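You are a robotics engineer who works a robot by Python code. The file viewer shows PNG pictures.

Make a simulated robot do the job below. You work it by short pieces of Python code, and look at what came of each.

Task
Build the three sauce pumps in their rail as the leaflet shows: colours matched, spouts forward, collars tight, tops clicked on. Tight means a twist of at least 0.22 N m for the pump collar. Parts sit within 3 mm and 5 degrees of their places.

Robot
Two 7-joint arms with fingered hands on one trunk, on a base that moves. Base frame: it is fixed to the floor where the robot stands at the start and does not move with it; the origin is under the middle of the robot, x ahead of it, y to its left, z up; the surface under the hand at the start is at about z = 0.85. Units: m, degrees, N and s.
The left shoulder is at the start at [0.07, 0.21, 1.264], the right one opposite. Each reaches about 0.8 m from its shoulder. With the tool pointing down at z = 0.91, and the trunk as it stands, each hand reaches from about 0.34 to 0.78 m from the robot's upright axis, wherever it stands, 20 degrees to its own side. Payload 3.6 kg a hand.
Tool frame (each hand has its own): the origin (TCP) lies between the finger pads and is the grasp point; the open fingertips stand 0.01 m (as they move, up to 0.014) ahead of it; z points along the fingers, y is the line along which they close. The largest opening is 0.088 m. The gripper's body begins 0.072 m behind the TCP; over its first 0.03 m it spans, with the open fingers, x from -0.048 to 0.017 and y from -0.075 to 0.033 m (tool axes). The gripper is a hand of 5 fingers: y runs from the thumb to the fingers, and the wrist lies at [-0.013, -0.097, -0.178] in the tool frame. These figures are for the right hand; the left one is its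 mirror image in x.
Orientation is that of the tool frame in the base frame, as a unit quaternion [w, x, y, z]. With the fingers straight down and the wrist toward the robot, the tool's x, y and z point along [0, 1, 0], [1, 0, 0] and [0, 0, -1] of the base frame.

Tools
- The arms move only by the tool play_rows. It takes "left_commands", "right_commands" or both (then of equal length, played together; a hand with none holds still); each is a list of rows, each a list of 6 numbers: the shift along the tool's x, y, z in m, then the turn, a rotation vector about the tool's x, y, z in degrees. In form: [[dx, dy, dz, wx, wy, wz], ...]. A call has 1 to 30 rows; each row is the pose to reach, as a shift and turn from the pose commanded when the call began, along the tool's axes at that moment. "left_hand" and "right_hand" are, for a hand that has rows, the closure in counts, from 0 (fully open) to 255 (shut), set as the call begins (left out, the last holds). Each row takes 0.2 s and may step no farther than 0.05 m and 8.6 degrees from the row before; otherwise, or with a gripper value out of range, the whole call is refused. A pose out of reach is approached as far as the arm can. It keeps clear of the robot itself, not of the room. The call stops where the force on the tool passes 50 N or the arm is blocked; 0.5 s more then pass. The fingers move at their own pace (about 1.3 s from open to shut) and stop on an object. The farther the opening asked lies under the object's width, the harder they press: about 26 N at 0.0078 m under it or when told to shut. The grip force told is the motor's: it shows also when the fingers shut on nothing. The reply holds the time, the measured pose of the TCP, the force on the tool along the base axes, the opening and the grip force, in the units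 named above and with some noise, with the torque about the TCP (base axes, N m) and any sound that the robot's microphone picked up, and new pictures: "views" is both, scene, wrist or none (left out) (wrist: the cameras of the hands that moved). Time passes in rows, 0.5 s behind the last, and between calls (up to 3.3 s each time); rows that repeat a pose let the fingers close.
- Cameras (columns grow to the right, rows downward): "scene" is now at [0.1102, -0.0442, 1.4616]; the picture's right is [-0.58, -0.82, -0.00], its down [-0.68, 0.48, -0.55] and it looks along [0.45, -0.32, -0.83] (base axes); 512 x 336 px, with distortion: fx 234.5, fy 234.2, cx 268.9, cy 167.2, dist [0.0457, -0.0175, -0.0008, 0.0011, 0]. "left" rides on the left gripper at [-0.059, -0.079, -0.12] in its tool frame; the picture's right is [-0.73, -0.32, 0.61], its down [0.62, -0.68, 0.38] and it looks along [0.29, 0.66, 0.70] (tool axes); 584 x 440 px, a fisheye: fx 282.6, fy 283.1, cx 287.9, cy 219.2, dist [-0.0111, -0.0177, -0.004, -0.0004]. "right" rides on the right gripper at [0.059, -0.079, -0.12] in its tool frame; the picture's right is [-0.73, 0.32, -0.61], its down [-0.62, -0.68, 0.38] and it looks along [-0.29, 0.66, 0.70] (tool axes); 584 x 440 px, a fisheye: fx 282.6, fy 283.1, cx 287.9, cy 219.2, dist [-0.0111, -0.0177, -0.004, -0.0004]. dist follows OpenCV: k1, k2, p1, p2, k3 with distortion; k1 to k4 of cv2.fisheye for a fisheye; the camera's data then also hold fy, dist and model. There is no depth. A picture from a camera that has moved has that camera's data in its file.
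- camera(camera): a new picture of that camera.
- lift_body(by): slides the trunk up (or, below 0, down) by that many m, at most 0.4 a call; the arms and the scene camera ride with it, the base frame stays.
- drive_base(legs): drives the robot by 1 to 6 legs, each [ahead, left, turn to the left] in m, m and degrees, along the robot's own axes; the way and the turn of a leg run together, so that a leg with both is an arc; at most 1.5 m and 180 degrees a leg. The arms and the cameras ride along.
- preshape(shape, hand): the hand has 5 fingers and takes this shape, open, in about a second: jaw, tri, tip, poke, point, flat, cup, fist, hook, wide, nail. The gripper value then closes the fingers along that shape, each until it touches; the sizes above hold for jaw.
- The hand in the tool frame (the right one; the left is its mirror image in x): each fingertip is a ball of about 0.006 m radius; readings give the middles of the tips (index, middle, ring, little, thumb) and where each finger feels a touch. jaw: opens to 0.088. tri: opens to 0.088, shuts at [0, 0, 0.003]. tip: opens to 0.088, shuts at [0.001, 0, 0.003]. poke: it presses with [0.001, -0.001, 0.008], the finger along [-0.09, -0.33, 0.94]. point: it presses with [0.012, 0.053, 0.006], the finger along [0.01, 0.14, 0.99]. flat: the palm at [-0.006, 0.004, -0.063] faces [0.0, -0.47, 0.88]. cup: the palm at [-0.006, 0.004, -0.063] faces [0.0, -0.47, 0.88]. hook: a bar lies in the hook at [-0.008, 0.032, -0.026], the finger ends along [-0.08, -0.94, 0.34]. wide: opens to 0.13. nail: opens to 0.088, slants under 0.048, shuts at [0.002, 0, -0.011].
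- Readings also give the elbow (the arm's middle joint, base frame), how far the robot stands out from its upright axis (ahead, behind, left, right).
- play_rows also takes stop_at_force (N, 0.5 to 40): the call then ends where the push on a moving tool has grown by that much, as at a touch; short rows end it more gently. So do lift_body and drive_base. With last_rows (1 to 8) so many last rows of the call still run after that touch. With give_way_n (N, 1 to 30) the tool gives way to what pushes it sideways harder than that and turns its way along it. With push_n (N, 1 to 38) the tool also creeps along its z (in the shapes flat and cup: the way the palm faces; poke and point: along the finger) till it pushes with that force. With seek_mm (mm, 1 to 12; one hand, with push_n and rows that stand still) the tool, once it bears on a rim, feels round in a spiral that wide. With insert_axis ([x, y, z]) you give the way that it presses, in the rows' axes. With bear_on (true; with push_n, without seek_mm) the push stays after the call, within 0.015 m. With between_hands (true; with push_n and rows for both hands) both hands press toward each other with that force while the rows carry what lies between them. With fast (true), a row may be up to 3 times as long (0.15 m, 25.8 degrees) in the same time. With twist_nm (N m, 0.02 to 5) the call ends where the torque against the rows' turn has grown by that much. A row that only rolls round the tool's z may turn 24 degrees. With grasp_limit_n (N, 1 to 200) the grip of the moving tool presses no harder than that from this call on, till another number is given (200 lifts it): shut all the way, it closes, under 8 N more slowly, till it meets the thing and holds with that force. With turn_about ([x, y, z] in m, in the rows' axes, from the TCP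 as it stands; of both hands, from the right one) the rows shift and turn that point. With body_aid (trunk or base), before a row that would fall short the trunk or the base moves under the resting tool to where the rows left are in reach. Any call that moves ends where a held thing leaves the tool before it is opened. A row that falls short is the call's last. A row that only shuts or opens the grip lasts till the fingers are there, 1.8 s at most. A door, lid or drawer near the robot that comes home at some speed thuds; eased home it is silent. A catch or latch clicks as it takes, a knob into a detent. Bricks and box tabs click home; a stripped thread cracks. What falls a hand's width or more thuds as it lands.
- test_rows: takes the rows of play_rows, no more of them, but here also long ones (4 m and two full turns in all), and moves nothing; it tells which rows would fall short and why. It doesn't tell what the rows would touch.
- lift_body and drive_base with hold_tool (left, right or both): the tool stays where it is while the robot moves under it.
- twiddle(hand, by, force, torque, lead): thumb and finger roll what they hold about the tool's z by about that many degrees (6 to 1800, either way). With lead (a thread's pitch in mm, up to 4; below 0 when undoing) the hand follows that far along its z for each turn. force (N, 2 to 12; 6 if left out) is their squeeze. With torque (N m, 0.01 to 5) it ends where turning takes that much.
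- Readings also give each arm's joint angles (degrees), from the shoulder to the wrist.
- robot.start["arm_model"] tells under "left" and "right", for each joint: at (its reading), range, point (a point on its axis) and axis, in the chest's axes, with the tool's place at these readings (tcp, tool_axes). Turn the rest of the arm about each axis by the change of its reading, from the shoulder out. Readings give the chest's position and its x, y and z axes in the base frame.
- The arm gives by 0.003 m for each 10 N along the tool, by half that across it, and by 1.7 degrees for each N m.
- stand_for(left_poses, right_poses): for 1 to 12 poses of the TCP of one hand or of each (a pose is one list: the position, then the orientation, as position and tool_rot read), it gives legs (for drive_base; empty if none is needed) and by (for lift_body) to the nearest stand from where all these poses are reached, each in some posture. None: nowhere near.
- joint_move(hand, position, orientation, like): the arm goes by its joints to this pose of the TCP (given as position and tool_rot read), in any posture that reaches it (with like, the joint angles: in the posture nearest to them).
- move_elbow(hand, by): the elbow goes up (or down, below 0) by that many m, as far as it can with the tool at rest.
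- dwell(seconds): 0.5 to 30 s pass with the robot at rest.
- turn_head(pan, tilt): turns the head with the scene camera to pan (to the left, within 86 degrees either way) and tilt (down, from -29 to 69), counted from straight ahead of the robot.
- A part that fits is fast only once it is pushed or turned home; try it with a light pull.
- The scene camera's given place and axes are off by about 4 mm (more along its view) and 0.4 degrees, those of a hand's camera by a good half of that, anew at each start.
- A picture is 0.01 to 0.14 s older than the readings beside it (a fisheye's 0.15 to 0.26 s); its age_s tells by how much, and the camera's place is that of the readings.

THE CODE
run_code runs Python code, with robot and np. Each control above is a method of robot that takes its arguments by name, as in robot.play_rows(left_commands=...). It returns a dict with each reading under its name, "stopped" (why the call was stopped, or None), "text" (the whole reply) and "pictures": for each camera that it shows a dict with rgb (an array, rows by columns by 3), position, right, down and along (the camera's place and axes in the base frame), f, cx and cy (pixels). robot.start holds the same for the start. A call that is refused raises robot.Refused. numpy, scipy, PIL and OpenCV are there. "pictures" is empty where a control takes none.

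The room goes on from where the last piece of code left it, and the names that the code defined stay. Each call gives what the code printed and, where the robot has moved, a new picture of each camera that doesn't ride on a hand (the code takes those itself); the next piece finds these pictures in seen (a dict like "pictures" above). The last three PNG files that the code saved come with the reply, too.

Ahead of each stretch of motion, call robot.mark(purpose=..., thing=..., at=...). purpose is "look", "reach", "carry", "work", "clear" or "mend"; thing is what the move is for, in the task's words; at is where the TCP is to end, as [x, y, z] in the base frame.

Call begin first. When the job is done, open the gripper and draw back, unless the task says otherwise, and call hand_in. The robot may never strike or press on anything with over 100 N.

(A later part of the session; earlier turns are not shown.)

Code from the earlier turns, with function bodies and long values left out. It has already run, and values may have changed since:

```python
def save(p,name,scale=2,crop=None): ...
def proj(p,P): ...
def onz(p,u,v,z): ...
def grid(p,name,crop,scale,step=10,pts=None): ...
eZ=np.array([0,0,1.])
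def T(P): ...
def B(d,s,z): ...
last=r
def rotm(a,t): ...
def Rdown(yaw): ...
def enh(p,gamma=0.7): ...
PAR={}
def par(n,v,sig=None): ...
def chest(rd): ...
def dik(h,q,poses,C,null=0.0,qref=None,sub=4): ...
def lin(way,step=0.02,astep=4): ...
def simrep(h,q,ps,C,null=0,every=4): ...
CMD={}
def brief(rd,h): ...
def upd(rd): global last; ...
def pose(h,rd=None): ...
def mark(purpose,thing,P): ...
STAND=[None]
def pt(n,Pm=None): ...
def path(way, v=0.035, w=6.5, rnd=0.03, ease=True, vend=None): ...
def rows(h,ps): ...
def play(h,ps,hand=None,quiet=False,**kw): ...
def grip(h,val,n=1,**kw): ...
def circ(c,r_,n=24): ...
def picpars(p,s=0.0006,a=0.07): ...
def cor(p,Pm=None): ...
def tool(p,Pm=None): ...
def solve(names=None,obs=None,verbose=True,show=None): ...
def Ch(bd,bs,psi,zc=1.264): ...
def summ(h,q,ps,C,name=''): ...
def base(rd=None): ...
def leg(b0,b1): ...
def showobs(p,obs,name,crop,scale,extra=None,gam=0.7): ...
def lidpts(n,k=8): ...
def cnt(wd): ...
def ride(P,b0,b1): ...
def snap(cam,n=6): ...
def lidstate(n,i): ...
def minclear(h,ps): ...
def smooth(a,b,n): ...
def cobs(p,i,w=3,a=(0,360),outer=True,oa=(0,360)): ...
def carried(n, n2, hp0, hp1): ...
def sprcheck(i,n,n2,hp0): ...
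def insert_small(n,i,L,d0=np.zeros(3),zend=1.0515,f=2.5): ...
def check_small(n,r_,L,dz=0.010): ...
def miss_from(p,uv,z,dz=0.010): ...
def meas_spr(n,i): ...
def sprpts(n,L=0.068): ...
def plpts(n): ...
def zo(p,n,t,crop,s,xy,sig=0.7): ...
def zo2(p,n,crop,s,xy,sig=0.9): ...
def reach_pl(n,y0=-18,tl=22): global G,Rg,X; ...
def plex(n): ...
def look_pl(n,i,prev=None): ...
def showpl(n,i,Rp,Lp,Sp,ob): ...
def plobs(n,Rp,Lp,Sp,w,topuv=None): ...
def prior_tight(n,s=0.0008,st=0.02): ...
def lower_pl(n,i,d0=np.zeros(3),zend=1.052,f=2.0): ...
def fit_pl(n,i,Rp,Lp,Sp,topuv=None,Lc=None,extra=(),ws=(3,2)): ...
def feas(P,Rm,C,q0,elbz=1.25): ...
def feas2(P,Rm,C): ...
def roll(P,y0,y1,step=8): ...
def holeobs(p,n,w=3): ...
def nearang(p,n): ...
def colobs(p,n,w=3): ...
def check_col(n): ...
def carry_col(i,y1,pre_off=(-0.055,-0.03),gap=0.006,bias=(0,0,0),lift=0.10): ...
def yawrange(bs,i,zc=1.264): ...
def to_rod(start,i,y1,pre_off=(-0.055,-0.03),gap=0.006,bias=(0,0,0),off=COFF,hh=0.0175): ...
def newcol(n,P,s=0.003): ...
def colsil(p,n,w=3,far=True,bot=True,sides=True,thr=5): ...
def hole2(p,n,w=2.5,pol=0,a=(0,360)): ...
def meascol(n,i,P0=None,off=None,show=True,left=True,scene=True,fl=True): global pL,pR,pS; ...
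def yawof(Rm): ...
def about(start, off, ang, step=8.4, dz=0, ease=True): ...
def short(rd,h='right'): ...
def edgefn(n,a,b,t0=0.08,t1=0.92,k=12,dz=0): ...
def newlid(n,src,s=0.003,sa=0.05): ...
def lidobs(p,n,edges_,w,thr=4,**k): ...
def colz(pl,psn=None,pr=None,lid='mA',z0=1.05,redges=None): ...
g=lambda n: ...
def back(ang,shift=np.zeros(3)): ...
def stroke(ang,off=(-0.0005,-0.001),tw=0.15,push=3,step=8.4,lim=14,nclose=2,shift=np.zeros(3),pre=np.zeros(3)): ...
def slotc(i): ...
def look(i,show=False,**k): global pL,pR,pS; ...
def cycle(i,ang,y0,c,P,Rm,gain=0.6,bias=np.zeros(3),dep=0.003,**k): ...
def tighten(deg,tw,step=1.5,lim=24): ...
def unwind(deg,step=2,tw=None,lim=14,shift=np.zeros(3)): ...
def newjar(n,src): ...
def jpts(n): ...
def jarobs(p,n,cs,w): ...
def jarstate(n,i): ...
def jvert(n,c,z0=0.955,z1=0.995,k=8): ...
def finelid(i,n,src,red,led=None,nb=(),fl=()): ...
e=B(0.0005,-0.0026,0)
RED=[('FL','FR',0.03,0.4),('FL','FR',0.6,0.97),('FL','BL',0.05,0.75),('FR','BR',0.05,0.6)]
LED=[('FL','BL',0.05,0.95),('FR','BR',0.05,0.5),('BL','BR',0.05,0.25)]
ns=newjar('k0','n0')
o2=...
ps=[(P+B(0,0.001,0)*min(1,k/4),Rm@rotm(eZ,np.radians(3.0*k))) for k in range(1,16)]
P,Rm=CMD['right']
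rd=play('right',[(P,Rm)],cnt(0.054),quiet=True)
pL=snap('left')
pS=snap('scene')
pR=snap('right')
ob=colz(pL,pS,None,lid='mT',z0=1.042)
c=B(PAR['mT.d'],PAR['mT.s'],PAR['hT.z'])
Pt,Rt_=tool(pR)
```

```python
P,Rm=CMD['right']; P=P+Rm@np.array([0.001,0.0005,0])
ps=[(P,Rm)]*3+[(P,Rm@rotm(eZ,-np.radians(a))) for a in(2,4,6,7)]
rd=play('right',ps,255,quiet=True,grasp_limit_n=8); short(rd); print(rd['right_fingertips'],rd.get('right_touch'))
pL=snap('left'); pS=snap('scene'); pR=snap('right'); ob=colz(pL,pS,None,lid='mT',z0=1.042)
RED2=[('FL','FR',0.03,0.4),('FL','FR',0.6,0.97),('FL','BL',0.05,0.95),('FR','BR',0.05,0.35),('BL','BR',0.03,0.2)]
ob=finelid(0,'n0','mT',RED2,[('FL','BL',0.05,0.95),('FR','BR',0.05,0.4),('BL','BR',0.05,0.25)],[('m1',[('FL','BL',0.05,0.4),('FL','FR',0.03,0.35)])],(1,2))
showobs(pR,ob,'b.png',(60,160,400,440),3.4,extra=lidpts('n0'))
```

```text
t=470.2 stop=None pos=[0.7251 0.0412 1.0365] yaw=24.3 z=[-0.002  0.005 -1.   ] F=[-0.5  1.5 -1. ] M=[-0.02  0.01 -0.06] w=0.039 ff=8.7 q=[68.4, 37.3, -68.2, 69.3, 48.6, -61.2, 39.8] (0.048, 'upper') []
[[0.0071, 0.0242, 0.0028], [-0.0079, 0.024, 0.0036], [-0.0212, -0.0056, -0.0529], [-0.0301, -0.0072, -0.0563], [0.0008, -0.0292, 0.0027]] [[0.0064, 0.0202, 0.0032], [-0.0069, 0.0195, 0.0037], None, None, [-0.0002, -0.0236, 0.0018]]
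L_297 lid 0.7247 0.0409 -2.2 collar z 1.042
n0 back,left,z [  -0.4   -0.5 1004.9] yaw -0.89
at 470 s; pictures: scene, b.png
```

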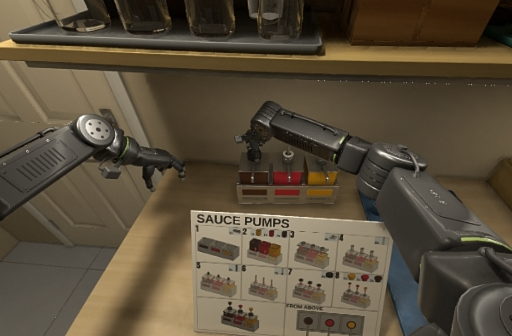

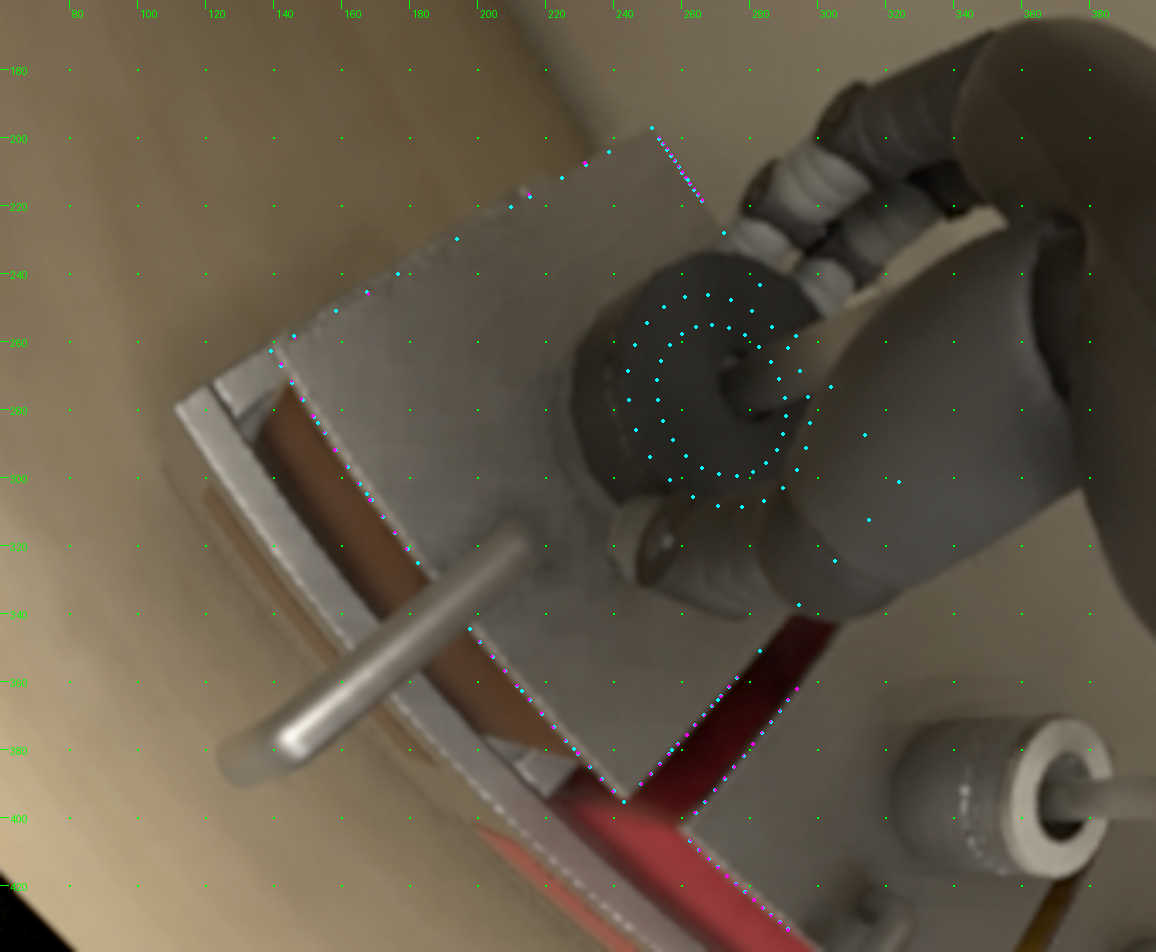

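```python
DONE=[0]
for k in 'dsz': PAR['m0.'+k]=PAR['n0.'+k]
PAR['m0.a']=PAR['n0.a']
print([ (n,T(pt(n)).round(4)) for n in('colB','colC','tred','tbrown','tyel')])
def reachyaws(n,bs,zc,z=0.869,ys=range(-60,61,20)):
    P=pt(n).copy(); P[2]=z; C=Ch(*bs,zc); out=[]
    for y in ys:
        r_=feas2(P,Rdown(y),C)
        if r_ is not None and r_[0][3]>32 and r_[0][1]>3: out.append((y,int(r_[2])))
    return out
import time; t0=time.time()
for bs in[(0.0015,-0.0996,18),(0.0015,-0.14,10),(0.0015,-0.18,10),(0.0015,-0.18,18),(0.0015,-0.22,18)]:
    print(bs,'range1',yawrange(bs,1,1.304),'range2',yawrange(bs,2,1.304),'colB',reachyaws('colB',bs,1.304),reachyaws('colB',bs,1.22),'colC',reachyaws('colC',bs,1.304))
print(time.time()-t0)
```

```text
[('colB', array([ 0.7188, -0.6526,  0.8733])), ('colC', array([ 0.3044, -0.3982,  0.8724])), ('tred', array([ 0.6191, -0.606 ,  0.8813])), ('tbrown', array([ 0.384 , -0.638 ,  0.8806])), ('tyel', array([ 0.3067, -0.6232,  0.8744]))]
(0.0015, -0.0996, 18) range1 [(70, 'q4'), (-20, 'q6')] range2 [(70, 'q4'), (-20, 'q6')] colB [] [] colC [(-60, 0), (-40, 8), (20, 13), (40, 15), (60, 11)]
(0.0015, -0.14, 10) range1 [(45, 'err'), (45, 'err')] range2 [(50, 'q4'), (-30, 'q6')] colB [] [] colC [(-40, 0), (-20, 8), (0, 9), (20, 12), (40, 17), (60, 21)]
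(0.0015, -0.18, 10) range1 [(45, 'err'), (45, 'err')] range2 [(45, 'q4'), (45, 'q4')] colB [] [] colC [(-40, 0), (-20, 7), (0, 8), (20, 10), (40, 13), (60, 18)]
(0.0015, -0.18, 18) range1 [(50, 'q4'), (-10, 'q2')] range2 [(70, 'q4'), (-20, 'q6')] colB [] [(-40, 29), (-20, 33)] colC [(-40, 0), (-20, 6), (0, 6), (20, 9), (40, 12), (60, 16)]
(0.0015, -0.22, 18) range1 [(45, 'err'), (45, 'err')] range2 [(65, 'q4'), (-20, 'q6')] colB [] [(-60, 15), (-40, 25), (-20, 34), (0, 35)] colC [(-40, 0), (-20, 6), (0, 5), (20, 7), (40, 10), (60, 13)]
406.19388723373413
at 470 s; pictures: none, as the robot has not moved
```

```python
bC=np.array([0.0015,-0.0996,18.]); b0=base(); zc=last['chest position'][2]
P,Rm=CMD['right']
Wc=(B(0.54,-0.42,1.09),Rdown(30)); Wd=ride(Wc,bC,b0); print(T(Wd[0]),yawof(Wd[1]))
up=P.copy(); up[2]=1.112
ps1=[(P,Rm)]+path([(P,Rm),(up,Rm)],v=0.025,vend=0.012)+path([(up,Rm),(up+B(-0.07,-0.04,0.002),Rm),Wd],v=0.035)
q=summ('right',np.array(last['right_joint angles']),ps1,chest(last),'out')
for y in(30,40,50):
    G=pt('colC').copy(); G[2]=0.905
    ps2=path([Wc,(B(0.40,-0.43,1.0),Rdown(0.3*30+0.7*y)),(G+0.03*eZ,Rdown(y)),(G,Rdown(y))],v=0.035,vend=0.006)
    q2=summ('right',q,ps2,Ch(*bC,zc),'in%d'%y)
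    G2=G.copy(); G2[2]=0.869; q3=summ('right',q2,lin([(G,Rdown(y)),(G2,Rdown(y))]),Ch(*bC,zc),'down')
```

```text
[ 0.5927 -0.2834  1.09  ] 41.9
out err 0.0 minmargin [ 95.  42.  77.  30.  67.   8. 125.] elb 69 {'shelf': (0.011, 'wrist'), 'leaf': (0.048, 'upper'), 'wall': (0.079, 'fing')} end [ 56. 105. -70. 111.  97. -38.  -7.] [ 0.29 -0.51  1.34]
in30 err 0.0 minmargin [ 80.  19.   0.   9.  68.  46. 149.] elb 113 {'shelf': (0.069, 'wrist'), 'leaf': (0.068, 'fing'), 'wall': (0.276, 'fing')} end [  90.  128. -147.  131.   28.  -15.   23.] [ 0.04 -0.57  1.28]
down err 0.0 minmargin [ 94.  35.   2.  16. 111.  57.  54.] elb 125 {'shelf': (0.29, 'upper'), 'leaf': (0.071, 'fing'), 'wall': (0.498, 'fing')} end [  66.  103. -142.  125.  -53.  -24.  118.] [ 0.17 -0.58  1.31]
in40 err 0.0 minmargin [ 86.  24.   4.  12.  64.  46. 146.] elb 113 {'shelf': (0.069, 'wrist'), 'leaf': (0.061, 'fing'), 'wall': (0.276, 'fing')} end [  84.  122. -143.  128.   49.   -9.   -1.] [ 0.07 -0.58  1.3 ]
down err 0.0 minmargin [ 88.  31.   1.  19. 101.  67.  53.] elb 122 {'shelf': (0.302, 'upper'), 'leaf': (0.063, 'fing'), 'wall': (0.5, 'fing')} end [  71.  105. -143.  122.  -63.  -14.  119.] [ 0.16 -0.58  1.31]
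in50 err 0.0 minmargin [100.  29.  14.  14.  50.  45. 108.] elb 113 {'shelf': (0.068, 'wrist'), 'leaf': (0.054, 'fing'), 'wall': (0.277, 'fing')} end [  70.  114. -133.  126.  111.   -2.  -64.] [ 0.12 -0.58  1.32]
down err 0.0 minmargin [ 93.  34.   4.  21.  53.  76. 106.] elb 120 {'shelf': (0.308, 'upper'), 'leaf': (0.056, 'fing'), 'wall': (0.503, 'fing')} end [  74.  106. -143.  120.   83.    5.  -35.] [ 0.16 -0.58  1.3 ]
at 470 s; pictures: none, as the robot has not moved
```

```python
def outpath(Wd,yup=45):
    P,Rm=CMD['right']; up=P.copy(); up[2]=1.109; Ru=Rdown(yup)
    return [(P,Rm)]+path([(P,Rm),(up,Ru)],v=0.022,vend=0.012)+path([(up,Ru),(up+B(-0.04,-0.025,0),Ru),(B(0.64,-0.08,1.085),Ru),Wd],v=0.035)
for bs in ([0.0015,-0.0996,18.],[-0.06,-0.0996,18.],[-0.10,-0.0996,18.]):
  bs=np.array(bs)
  for y in(10,35,75):
    Wc=(B(0.54+bs[0],-0.42,1.08),Rdown(35)); Wd=ride(Wc,bs,b0)
    ps1=outpath(Wd)
    o=dik('right',np.array(last['right_joint angles']),ps1,chest(last)); q=o[-1][0]
    G=pt('colC').copy(); G[2]=0.905; G2=G.copy(); G2[2]=0.869
    ps2=path([Wc,(B(0.36,-0.43,1.0),Rdown(0.3*35+0.7*y)),(G+0.03*eZ,Rdown(y)),(G2,Rdown(y))],v=0.035,vend=0.006)
    o=dik('right',q,ps2,Ch(*bs,zc)); Q=np.array([x[0] for x in o])
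    print(bs,y,'end',Q[-1].round(0),'min|q6|',np.abs(Q[:,5]).min().round(0),'q3min',Q[:,2].min().round(0),'maxstep',np.abs(np.diff(Q,axis=0)).max().round(0))
print(minclear('right',ps1))
```

```text
[ 0.0015 -0.0996 18.    ] 10 end [  38.   95. -121.  129.  -42.  -47.  127.] min|q6| 17.0 q3min -144.0 maxstep 87.0
[ 0.0015 -0.0996 18.    ] 35 end [ 17.  98. -98. 124. 116.  29. -49.] min|q6| 5.0 q3min -98.0 maxstep 13.0
[ 0.0015 -0.0996 18.    ] 75 end [  81.  105. -143.  114.  138.  -19. -108.] min|q6| 19.0 q3min -143.0 maxstep 12.0
[-0.06   -0.0996 18.    ] 10 end [  77.   97. -145.  124.  -26.  -36.  113.] min|q6| 18.0 q3min -145.0 maxstep 27.0
[-0.06   -0.0996 18.    ] 35 end [  80.  101. -143.  118.  -34.  -12.   99.] min|q6| 6.0 q3min -144.0 maxstep 45.0
[-0.06   -0.0996 18.    ] 75 end [  67.   96. -126.  107.  151.  -20. -112.] min|q6| 20.0 q3min -126.0 maxstep 14.0
[-0.1    -0.0996 18.    ] 10 end [  79.   94. -141.  120.  -17.  -33.  109.] min|q6| 20.0 q3min -141.0 maxstep 24.0
[-0.1    -0.0996 18.    ] 35 end [  88.   98. -146.  113.  -14.   -9.   84.] min|q6| 9.0 q3min -146.0 maxstep 32.0
[-0.1    -0.0996 18.    ] 75 end [  57.   91. -112.  101.  152.  -24. -108.] min|q6| 24.0 q3min -112.0 maxstep 13.0
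(0.03, np.float64(7.728996706747875e-05), np.float64(17.343775295704766))
at 470 s; pictures: none, as the robot has not moved
```

```python
Wc=(B(0.54,-0.42,1.08),Rdown(42)); Wd=ride(Wc,bC,b0)
ps1=outpath(Wd); print(len(ps1),minclear('right',ps1))
mark('clear','first collar, tight on the chocolate pump',Wd[0])
rd=play('right',ps1,cnt(0.066))
if not rd['stopped']:
    mark('reach','second pump collar',pt('colC')-0.004*eZ)
    b0=base(); rd=upd(robot.drive_base(legs=[leg(b0,bC)],hold_tool='left')); brief(rd,'right'); brief(rd,'left'); print(base())
    CMD['right']=ride(CMD['right'],b0,base()); print(T(CMD['right'][0]),T(pose('right')[0]))
    STAND[0]='stE'; par('stE.x',0,0.002); par('stE.y',0,0.002); par('stE.a',0,0.003)
```

```text
18 (0.03, np.float64(7.728996706747875e-05), np.float64(17.343490569444853))
t=475.4 stop=None right pos=[ 0.5889 -0.2825  1.0827] y=[0.605 0.796 0.002] z=[ 0.004 -0.    -1.   ] F=[ 0.6  0.4 -0.5] M=[-0.01 -0.    0.04] w=0.0655 ff=0.0
   q [54.0, 103.8, -68.9, 108.7, 108.9, -39.1, -25.9] elbow [ 0.293 -0.507  1.343] chest [-0.028  -0.0773  1.3038] {'shelf': (0.039, 'wrist'), 'leaf': (0.081, 'cam'), 'wall': (0.22, 'fing')}
    {"right joints allow a turn about the tool's z of": [80.0, -50.0]}
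   meas-cmd [-0.0038  0.001   0.0027] [-0.03 -0.23 -1.16]
t=477.8 stop=None right pos=[ 0.5362 -0.4145  1.0846] y=[ 0.754  0.657 -0.003] z=[-0.001 -0.004 -1.   ] F=[ 1.4 -0.5 -1.2] M=[ 0.02 -0.02  0.02] w=0.0655 ff=0.0
   q [54.0, 103.8, -68.7, 108.7, 109.0, -39.5, -25.9] elbow [ 0.2   -0.577  1.338] chest [-0.0333 -0.0955  1.304 ] {'shelf': (0.053, 'wrist'), 'leaf': (0.137, 'hand'), 'wall': (0.269, 'fing')}
t=477.8 stop=None left pos=[0.5443 0.247  1.0739] y=[ 0.663 -0.749  0.007] z=[-0.002 -0.011 -1.   ] F=[0.  0.2 0. ] M=[-0.01 -0.01  0.01] w=0.0606 ff=0.1
   q [86.2, 37.8, -93.2, 67.7, 115.9, -55.5, -46.3] elbow [0.199 0.362 1.286] chest [-0.0333 -0.0955  1.304 ] {'shelf': (0.056, 'wrist'), 'leaf': (0.128, 'hand'), 'wall': (0.263, 'fing')}
[ 0.0023 -0.102  18.3   ]
[ 0.5425 -0.4196  1.08  ] [ 0.5362 -0.4145  1.0846]
at 478 s; pictures: scene
```

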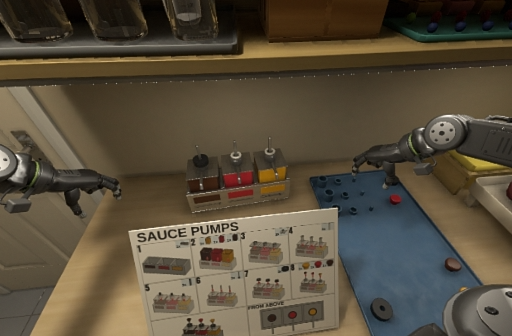

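```python
CMD['right']=pose('right'); CMD['left']=pose('left')
y=72; Rg=Rdown(y); G=pt('colC').copy(); G[2]=0.905; G=G-Rg@np.array([-0.0003,-0.0014,0])
ps2=path([CMD['right'],(B(0.37,-0.43,1.0),Rdown(0.2*42+0.8*y)),(G+0.035*eZ,Rg),(G,Rg)],v=0.035,vend=0.006)
summ('right',np.array(last['right_joint angles']),ps2,chest(last)); print(robot.test_rows(right_commands=rows('right',ps2))['text'][:500])
G2=G.copy(); G2[2]=0.869
print(robot.test_rows(right_commands=rows('right',ps2+lin([(G,Rg),(G2,Rg)])))['text'][:500])
```

```text
err 0.0 minmargin [101.  28.  19.  19.  32.  43.  74.] elb 110 {'shelf': (0.066, 'wrist'), 'leaf': (0.039, 'fing'), 'wall': (0.284, 'fing')} end [  69.  112. -128.  121.  132.  -19.  -98.] [ 0.14 -0.58  1.32]
every row is in reach
right fingertips at the last pose, as now bent (base frame): [[0.147, -0.451, 0.899], [0.158, -0.461, 0.899], [0.138, -0.504, 0.949], [0.145, -0.51, 0.954], [0.1, -0.516, 0.9]]
every row is in reach
right fingertips at the last pose, as now bent (base frame): [[0.147, -0.452, 0.863], [0.158, -0.461, 0.863], [0.139, -0.504, 0.913], [0.145, -0.51, 0.918], [0.101, -0.516, 0.864]]
at 478 s; pictures: scene
```

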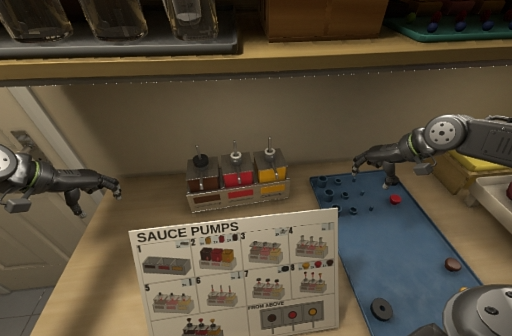

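```python
rd=play('right',ps2)
pR=snap('right'); ns=newcol('colC',pt('colC'),0.003); par('colC.z',0.873,0.0004)
c=proj(cor(pR),pt('colC'))[0].astype(int); crop=tuple(int(x) for x in(c[0]-60,c[1]-60,c[0]+80,c[1]+60))
for w in(5,3,2):
    ob=colsil(pR,'colC',w,sides=False)+[holeobs(pR,'colC',w)]; ob=[o for o in ob if len(o[2])]; solve(ns+picpars(pR),ob,verbose=w<3)
P,Rm=tool(pR); print('in tool',(Rm.T@(pt('colC')-P)).round(4),T(P))
showobs(pR,ob,'a.png',crop,7); save(pR,'b.png',2)
```

```text
t=480.5 stop=None right pos=[ 0.3059 -0.3978  0.9026] y=[0.307 0.952 0.003] z=[ 0.004  0.002 -1.   ] F=[-0.3 -0.   0.6] M=[ 0.02 -0.01 -0.03] w=0.0655 ff=0.1
   q [70.7, 112.0, -129.1, 121.3, 130.9, -19.4, -97.7] elbow [ 0.133 -0.587  1.315] chest [-0.0351 -0.0938  1.304 ] {'shelf': (0.302, 'fore'), 'leaf': (0.041, 'fing'), 'wall': (0.513, 'fing')}
    {"right joints allow a turn about the tool's z of": [90.0, -150.0]}
   meas-cmd [ 0.0013 -0.0011 -0.0024] [ 0.12 -0.22  0.14]
R_300:colCfar=0.23 R_300:colCbot=0.28 R_300:colChole=0.09
colC.d=0.3031(0.5); colC.s=-0.3979(0.5); colC.z=0.8728(0.3)
in tool [ 0.0028 -0.001   0.0303] [ 0.3059 -0.3979  0.9031]
at 480 s; pictures: scene, a.png, b.png
```

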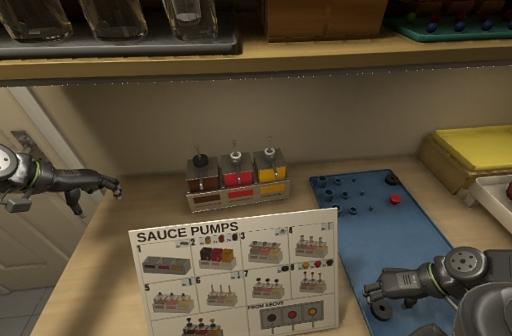

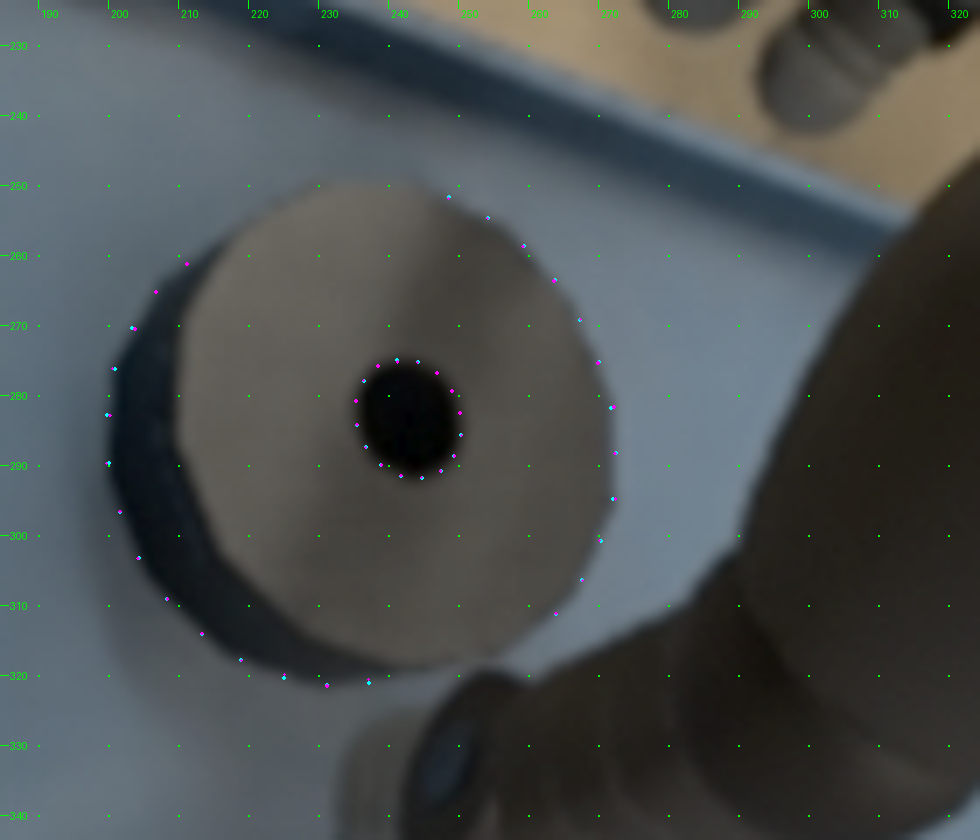

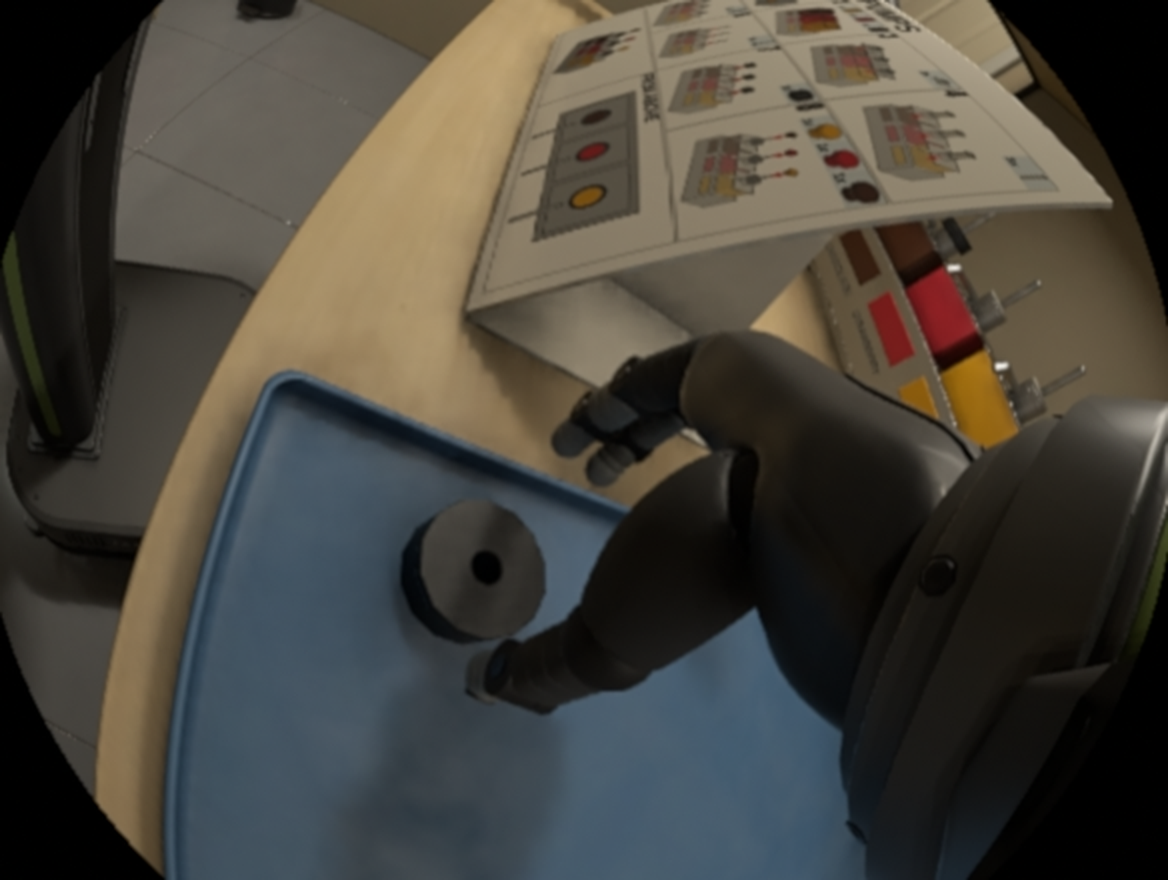

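```python
for uv in[(215,230),(260,245),(300,262)]:
    X=onz(cor(pR),*uv,0.858) ; print(T(X),(Rm.T@(X-pt('colC'))).round(3))
```

```text
[ 0.2822 -0.3613  0.858 ] [0.031 0.028 0.015]
[ 0.3201 -0.3585  0.858 ] [-0.004  0.043  0.015]
[ 0.3599 -0.3594  0.858 ] [-0.042  0.054  0.015]
at 480 s; pictures: none, as the robot has not moved
```

```python
grid(enh(cor(pR),0.7),'a.png',(200,200,320,270),9,10)
for uv in[(240,241.5),(280,253)]:
    X=onz(cor(pR),*uv,0.8555); print('foot',T(X))
for uv in[(245,234.5),(280,245.5)]:
    for z in(0.862,0.866,0.87): X=onz(cor(pR),*uv,z); print('top',T(X))
```

```text
foot [ 0.3042 -0.3608  0.8555]
foot [ 0.3408 -0.357   0.8555]
top [ 0.3041 -0.3574  0.862 ]
top [ 0.3022 -0.3598  0.866 ]
top [ 0.3003 -0.3622  0.87  ]
top [ 0.3357 -0.3544  0.862 ]
top [ 0.333  -0.3569  0.866 ]
top [ 0.3303 -0.3593  0.87  ]
at 480 s; pictures: a.png
```

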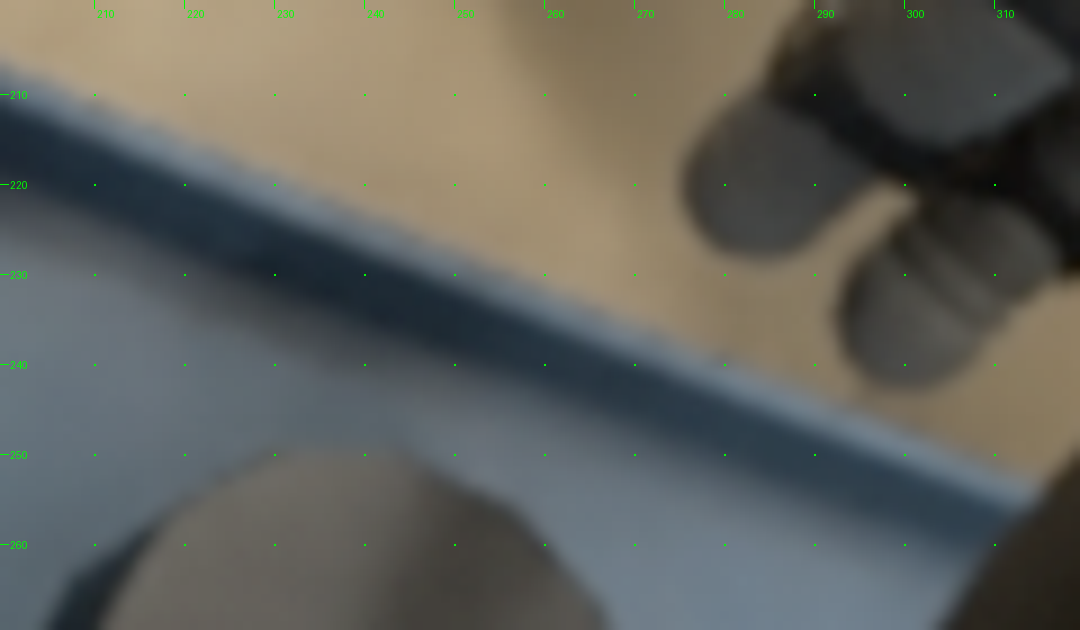

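```python
P,Rm=tool(pR); Gt=pt('colC')-0.003*eZ-Rm@np.array([0,0,0]); e=Gt-P; print(T(e))
Pc,Rc=CMD['right']; exy=e*[1,1,0]
ps=[(Pc+exy*0.6+0.15*e[2]*eZ,Rc),(Pc+exy+0.35*e[2]*eZ,Rc),(Pc+exy+0.55*e[2]*eZ,Rc),(Pc+exy+0.72*e[2]*eZ,Rc),(Pc+exy+0.88*e[2]*eZ,Rc),(Pc+e,Rc)]
rd=play('right',ps,cnt(0.052),stop_at_force=3,quiet=True); short(rd)
def chk(n,w0=4):
    global pR
    pR=snap('right'); P,Rm=tool(pR); ns=newcol('hX',pt(n),0.002)
    for w in(w0,2.5):
        ob=[o for o in colsil(pR,'hX',w,sides=False)+[holeobs(pR,'hX',w)] if len(o[2])]; solve(ns,ob,verbose=False)
    off=Rm.T@(pt('hX')-P); print('collar in tool',off.round(4),'TCP',T(P)); showobs(pR,ob,'a.png',(200,200,350,360),6); return off
off=chk('colC')
if not rd['stopped'] and abs(off[0])<0.002 and abs(off[1])<0.003:
    rd=grip('right',255,1,grasp_limit_n=14,quiet=True); short(rd); print(rd.get('right_touch')); off=chk('colC')
```

```text
[-0.0028 -0.0001 -0.0333]
t=482.3 stop=None pos=[ 0.3038 -0.3985  0.87  ] yaw=72.1 z=[ 0.004  0.002 -1.   ] F=[ 0.   0.7 -0.1] M=[ 0.02 -0.04  0.  ] w=0.0516 ff=0.0 q=[81.1, 108.2, -142.6, 116.2, 136.2, -16.8, -104.9] (0.044, 'fing') []
collar in tool [ 0.0004 -0.001  -0.002 ] TCP [ 0.3036 -0.3974  0.8698]
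t=483.7 stop=None pos=[ 0.3038 -0.3985  0.87  ] yaw=72.1 z=[ 0.004  0.    -1.   ] F=[ 0.5 -0.1  0.7] M=[ 0.03 -0.01 -0.03] w=0.038 ff=10.5 q=[81.0, 108.2, -142.6, 116.2, 136.1, -16.8, -104.9] (0.044, 'fing') []
[[0.0086, 0.0224, 0.0023], [-0.0059, 0.0218, 0.0027], None, None, [0.0004, -0.0227, 0.0017]]
collar in tool [ 0.0009 -0.0008 -0.0047] TCP [ 0.3035 -0.3974  0.8698]
at 484 s; pictures: scene, a.png
```

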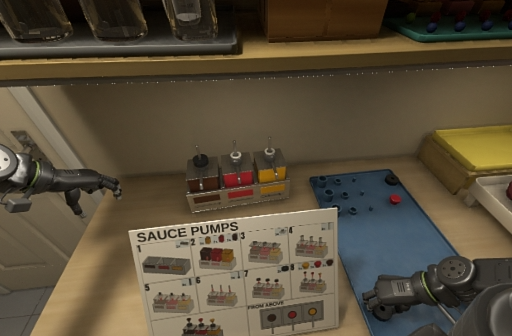

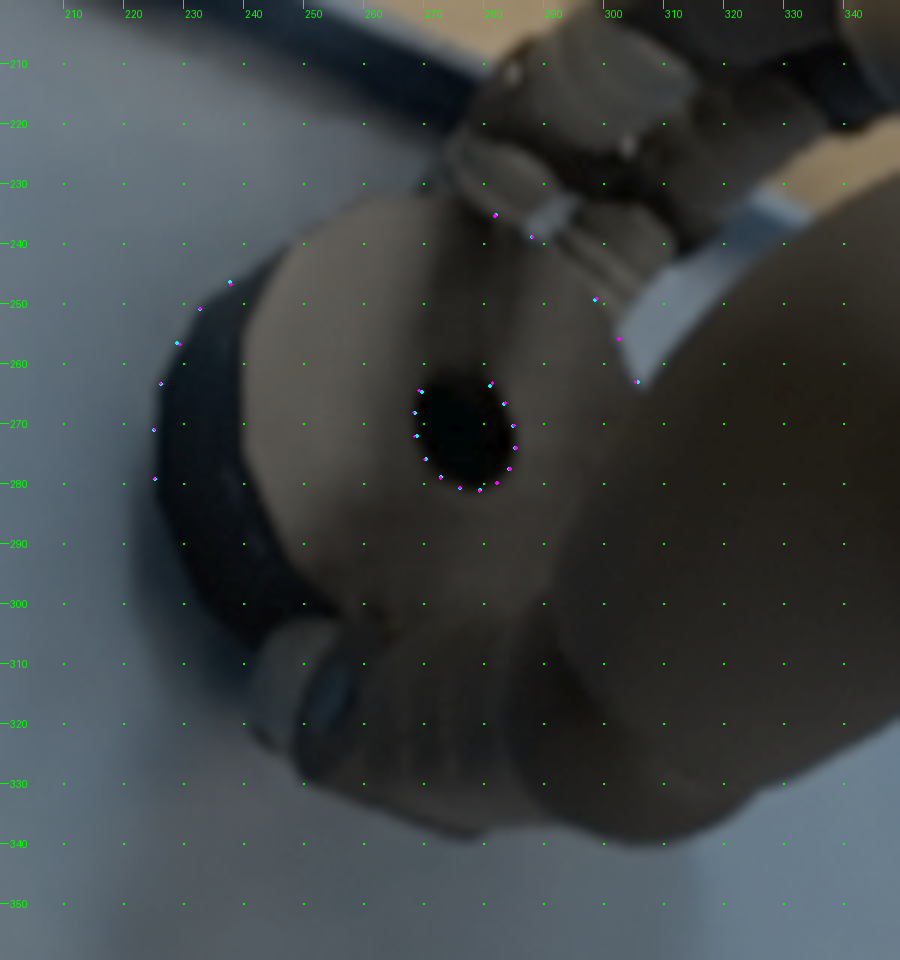

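```python
COFF=np.array([0.0003,-0.0003,-0.0033])
def carry2(i,y1,via,gap=0.006,bias=(-0.002,-0.001,0.001),pre_off=(-0.055,-0.03),lift=0.06):
    P,Rm=CMD['right']; Rn=Rdown(y1); top=pt('r%d'%i)+(gap+0.0175)*eZ-Rn@COFF+B(*bias); pre=top+B(*pre_off,0.002)
    ps=path([(P,Rm),(P+0.015*eZ,Rm)],v=0.008,vend=0.008)
    return ps+path([(P+0.015*eZ,Rm),(P+lift*eZ,Rm)]+[(B(*v[:3]),Rdown(v[3])) for v in via]+[(pre,Rn),(top,Rn)],v=0.035,w=6.5,rnd=0.03,vend=0.004)
ps=carry2(1,68,[(0.40,-0.44,1.01,66),(0.55,-0.40,1.07,62),(0.63,-0.25,1.085,64)])
q=summ('right',np.array(last['right_joint angles']),ps,chest(last)); print(len(ps))
simrep('right',np.array(last['right_joint angles']),ps,chest(last),every=3)
Pd=ps[-1][0].copy(); Pd[2]=1.038
q=summ('right',q,lin([ps[-1],(Pd,Rdown(68))]),chest(last),'down'); q=summ('right',q,roll(Pd,68,-20),chest(last),'roll')
print(robot.test_rows(right_commands=rows('right',ps[:30]))['text'][:300])
```

```text
err 0.0 minmargin [87. 30.  6. 20. 28. 16. 68.] elb 37 {'shelf': (0.026, 'fore'), 'leaf': (0.04, 'fing'), 'wall': (0.082, 'fing')} end [ 83.  25. -73.  37. 100. -65. -43.] [ 0.44 -0.28  1.28]
26
[ 0.302 -0.397  0.875] [  80.  108. -141.  117.  136.  -17. -104.] 0.0 [ 0.15 -0.58  1.3 ] {'shelf': (0.307, 'fore'), 'leaf': (0.041, 'fing'), 'wall': (0.517, 'fing')}
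[ 0.302 -0.397  0.903] [  71.  112. -130.  121.  131.  -20.  -98.] 0.0 [ 0.14 -0.58  1.32] {'shelf': (0.303, 'fore'), 'leaf': (0.04, 'fing'), 'wall': (0.516, 'fing')}
[ 0.353 -0.42   0.973] [  65.  117. -108.  121.  130.  -32.  -85.] 0.0 [ 0.12 -0.58  1.35] {'shelf': (0.229, 'wrist'), 'leaf': (0.064, 'fing'), 'wall': (0.463, 'fing')}
[ 0.437 -0.43   1.025] [ 64. 111. -92. 112. 129. -42. -72.] 0.0 [ 0.16 -0.58  1.34] {'shelf': (0.139, 'wrist'), 'leaf': (0.091, 'fing'), 'wall': (0.377, 'fing')}
[ 0.531 -0.405  1.062] [ 64.  97. -79. 100. 122. -50. -56.] 0.0 [ 0.22 -0.57  1.31] {'shelf': (0.064, 'wrist'), 'leaf': (0.116, 'hand'), 'wall': (0.282, 'fing')}
[ 0.589 -0.326  1.077] [ 68.  82. -74.  95. 110. -54. -41.] 0.0 [ 0.29 -0.54  1.29] {'shelf': (0.046, 'wrist'), 'leaf': (0.107, 'cam'), 'wall': (0.224, 'fing')}
[ 0.635 -0.233  1.088] [ 73.  66. -74.  87. 101. -58. -31.] 0.0 [ 0.36 -0.48  1.27] {'shelf': (0.041, 'wrist'), 'leaf': (0.116, 'cam'), 'wall': (0.179, 'fing')}
[ 0.667 -0.136  1.108] [ 78.  49. -75.  75.  97. -61. -27.] 0.0 [ 0.41 -0.41  1.27] {'shelf': (0.031, 'wrist'), 'leaf': (0.122, 'fore'), 'wall': (0.148, 'fing')}
[ 0.725 -0.076  1.113] [ 83.  29. -74.  44.  99. -64. -40.] 0.0 [ 0.44 -0.3   1.28] {'shelf': (0.026, 'wrist'), 'leaf': (0.103, 'upper'), 'wall': (0.091, 'fing')}
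[ 0.734 -0.071  1.113] [ 83.  25. -73.  37. 100. -65. -43.] 0.0 [ 0.44 -0.28  1.28] {'shelf': (0.026, 'fore'), 'leaf': (0.106, 'upper'), 'wall': (0.082, 'fing')}
down err 0.0 minmargin [ 88.  45.  74.  29.  63.  17. 122.] elb 31 {'shelf': (0.038, 'fore'), 'leaf': (0.072, 'upper'), 'wall': (0.082, 'fing')} end [ 77.  22. -73.  31. 101. -60. -50.] [ 0.44 -0.27  1.25]
roll err 0.0 minmargin [87. 43. 53. 39. 68.  9. 91.] elb 41 {'shelf': (0.063, 'fore'), 'leaf': (0.069, 'upper'), 'wall': (0.068, 'fing')} end [ 83.  20. -94.  54.  51. -72.  81.] [ 0.44 -0.26  1.26]
every row is in reach
right fingertips at the last pose, as now bent (base frame): [[0.661, -0.33, 1.108], [0.672, -0.341, 1.109], [0.659, -0.372, 1.162], [0.665, -0.379, 1.167], [0.629, -0.372, 1.109]]
at 484 s; pictures: scene
```

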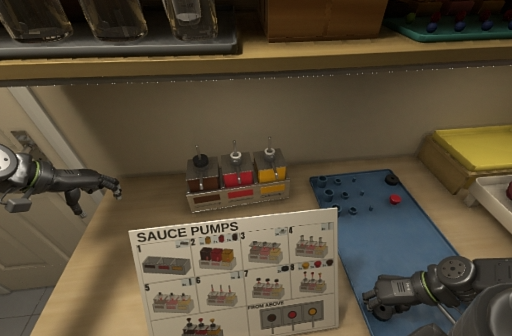

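```python
ps=carry2(1,65,[(0.40,-0.44,1.01,66),(0.55,-0.40,1.07,62),(0.63,-0.25,1.085,63)])
mark('carry','second pump collar to the strawberry pump',B(*T(ps[-1][0])[:2],1.048))
rd=play('right',ps)
def meascol(n,i,P0=None,off=None,show=True,left=True,scene=True,fl=True,st=False):
    global pR,pL,pS
    pR=snap('right'); pL=snap('left'); pS=snap('scene')
    P,Rm=tool(pR); ns=newcol(n,P+Rm@(COFF if off is None else off) if P0 is None else P0,0.002)
    others=[j for j in range(3) if j not in DONE and j!=i]
    for it,w in enumerate((4,2.5,1.5)):
        ob=colsil(pR,n,w,sides=False)
        if left: ob+=colsil(pL,n,min(w,2.5))+sum([cobs(pL,j,min(w,2)) for j in ([i] if fl else [])+[j for j in others if j<2]],[])+lidobs(pL,'m0',[('FL','BL',0.05,0.95),('BL','BR',0.05,0.3)],min(w,2))
        if scene: ob+=colsil(pS,n,min(w,2))+sum([cobs(pS,j,1.5) for j in ([i] if fl else [])+others],[])
        if fl: ob+=cobs(pR,i,w)
        ob=[o for o in ob if len(o[2])]
        solve(ns+picpars(pR)+picpars(pL)+picpars(pS)+([STAND[0]+'.'+k for k in 'xya'] if st else []),ob,verbose=st and it==2)
    P,Rm=tool(pR); print(n,T(pt(n)).round(4),'-rod',T(pt(n)-pt('r%d'%i)).round(4),'-flange',T(pt(n)-pt('c%d'%i)).round(4),'in tool',(Rm.T@(pt(n)-P)).round(4),'TCP',T(P))
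    if show:
        ax=np.array([pt('c%d'%i)+(pt('r%d'%i)-pt('c%d'%i))*t for t in np.linspace(0.2,1,5)])
        showobs(pR,ob,'a.png',(180,220,330,350),7,extra=np.vstack([circ(pt('r%d'%i),0.0042),circ(pt(n),0.0055)]))
        c=proj(cor(pL),pt(n))[0].astype(int); showobs(pL,ob,'b.png',tuple(int(x) for x in(c[0]-50,max(c[1]-50,0),c[0]+70,c[1]+60)),7,extra=ax)
        c=proj(cor(pS),pt(n))[0].astype(int); showobs(pS,ob,'c.png',tuple(int(x) for x in(c[0]-40,c[1]-30,c[0]+50,c[1]+45)),9,extra=ax)
    return ob
ob=meascol('hB',1,st=True)
```

```text
t=489.6 stop=None right pos=[ 0.7354 -0.0699  1.1105] y=[ 0.423  0.906 -0.001] z=[ 0.006 -0.004 -1.   ] F=[-0.  -1.2  0.4] M=[-0.01  0.03  0.  ] w=0.0373 ff=10.0
   q [82.3, 27.1, -72.0, 43.2, 95.4, -63.6, -36.4] elbow [ 0.439 -0.299  1.274] chest [-0.0321 -0.0934  1.3051] {'shelf': (0.026, 'wrist'), 'leaf': (0.102, 'upper'), 'wall': (0.079, 'fing')}
    {'right_touch': [[0.0073, 0.0214, 0.0032], [-0.0054, 0.0208, 0.0031], None, None, [0.0016, -0.0231, 0.0022]], "right joints allow a turn about the tool's z of": [110.0, -10.0]}
   meas-cmd [ 0.0014  0.0008 -0.0021] [-0.24 -0.34 -0.05]
R_303:hBfar=0.41 R_303:hBbot=0.39 L_304:hBfar=0.20 L_304:hBbot=0.54 L_304:hBsil1=0.35 L_304:hBsil-1=0.74 L_304:c1in=0.48 L_304:c1out=0.52 L_304:m0FLBL=0.63 L_304:m0BLBR=0.37 S_305:hBfar=0.16 S_305:hBbot=0.28 S_305:hBsil1=0.82 S_305:hBsil-1=0.36 S_305:c1in=0.27 S_305:c1out=0.19 S_305:c2in=0.29 S_305:c2out=0.23 R_303:c1in=0.27 R_303:c1out=0.42
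hB.d=0.7349(0.2); hB.s=-0.0686(0.2); hB.z=1.1131(0.2); stE.x=-0.0001(0.7); stE.y=-0.0029(1.2); stE.a=0.0037(1.8)
hB [ 0.7349 -0.0686  1.1131] -rod [-0.0007  0.0012  0.0217] -flange [-0.0004  0.0003  0.0752] in tool [ 0.0016 -0.0002 -0.0028] TCP [ 0.7364 -0.0692  1.1103]
at 490 s; pictures: scene, a.png, b.png, c.png
```

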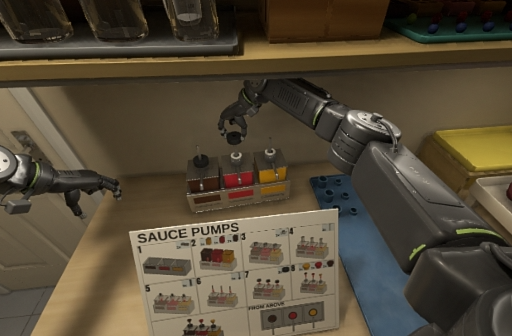

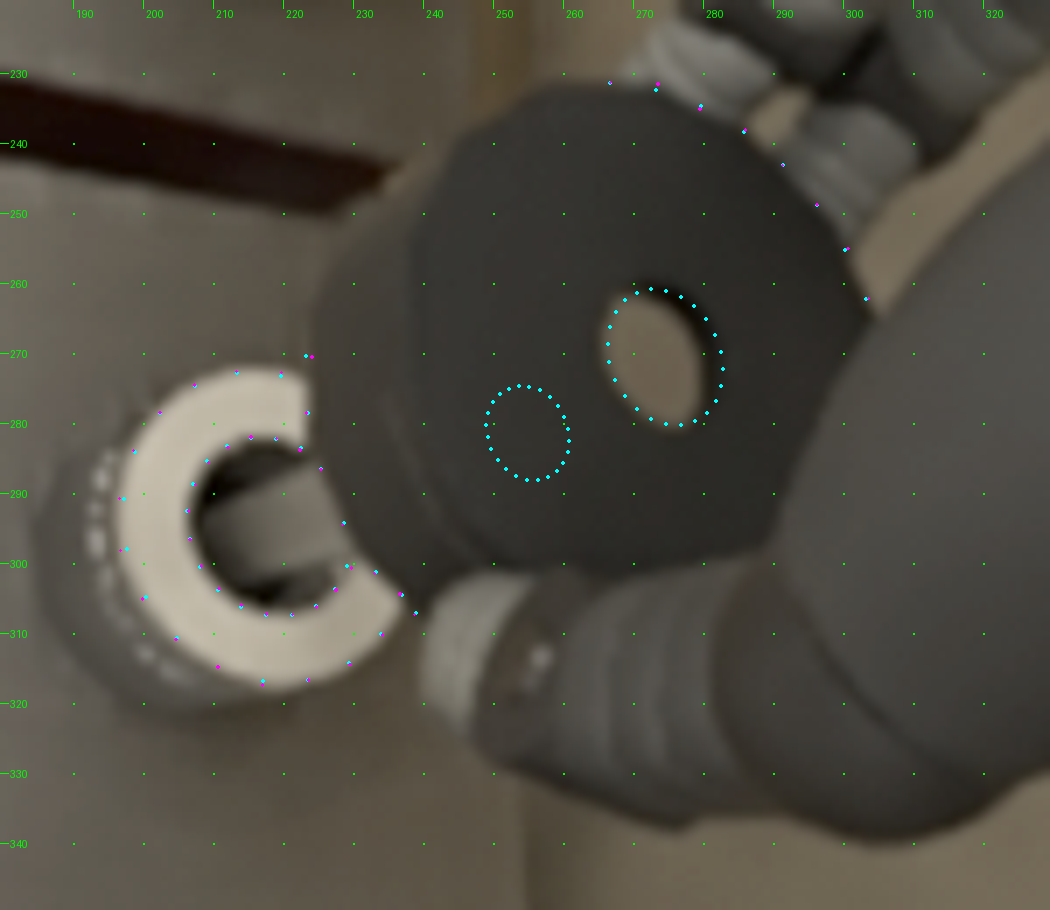

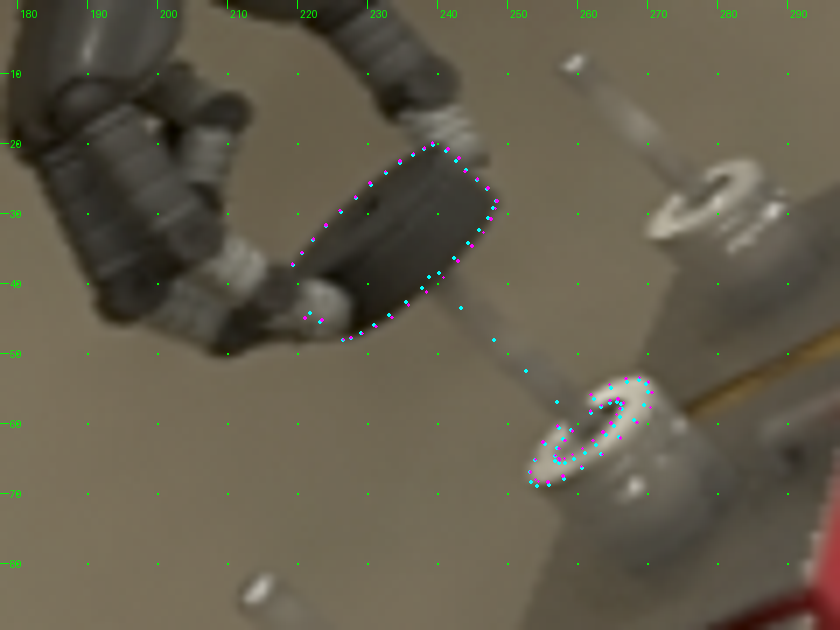

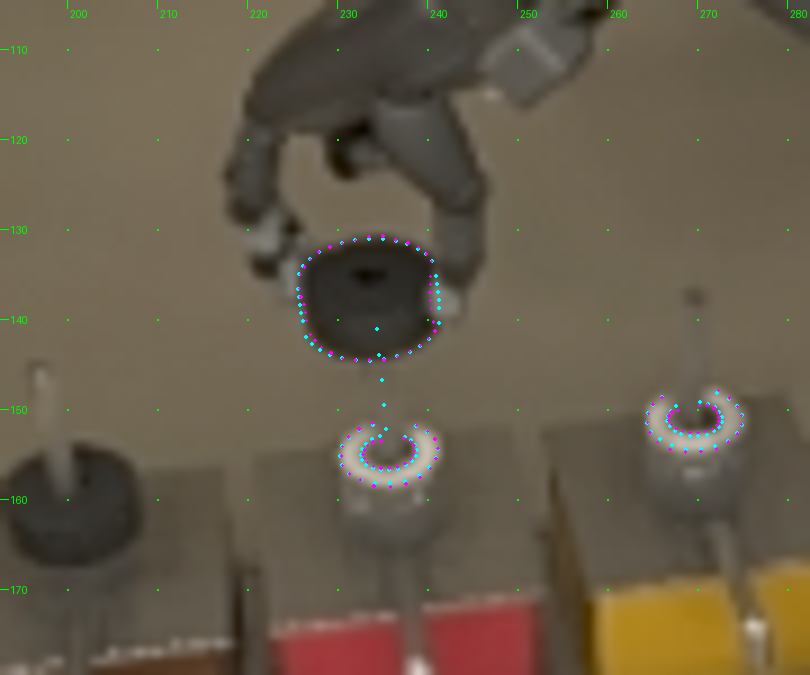

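```python
COFF=np.array([0.0016,-0.0002,-0.0028])
e=pt('r1')+0.006*eZ-pt('hB')+B(0,-0.0003,0); print(T(e))
P,Rm=CMD['right']
rd=play('right',smooth((P,Rm),(P+e,Rm),4),stop_at_force=3,quiet=True); short(rd)
ob=meascol('hB',1)
```

```text
[ 0.0007 -0.0015 -0.0157]
t=491.6 stop=None pos=[ 0.7368 -0.0725  1.0946] yaw=64.9 z=[ 0.006 -0.004 -1.   ] F=[-0.4  0.8  0. ] M=[0.01 0.   0.01] w=0.0376 ff=9.3 q=[80.6, 27.2, -71.6, 43.2, 95.1, -62.3, -37.3] (0.039, 'fore') []
hB [ 0.7366 -0.0704  1.0971] -rod [ 0.001  -0.0006  0.0057] -flange [ 0.0013 -0.0014  0.0592] in tool [ 0.0009 -0.0001 -0.0026] TCP [ 0.7374 -0.0707  1.0945]
at 492 s; pictures: scene, a.png, b.png, c.png
```

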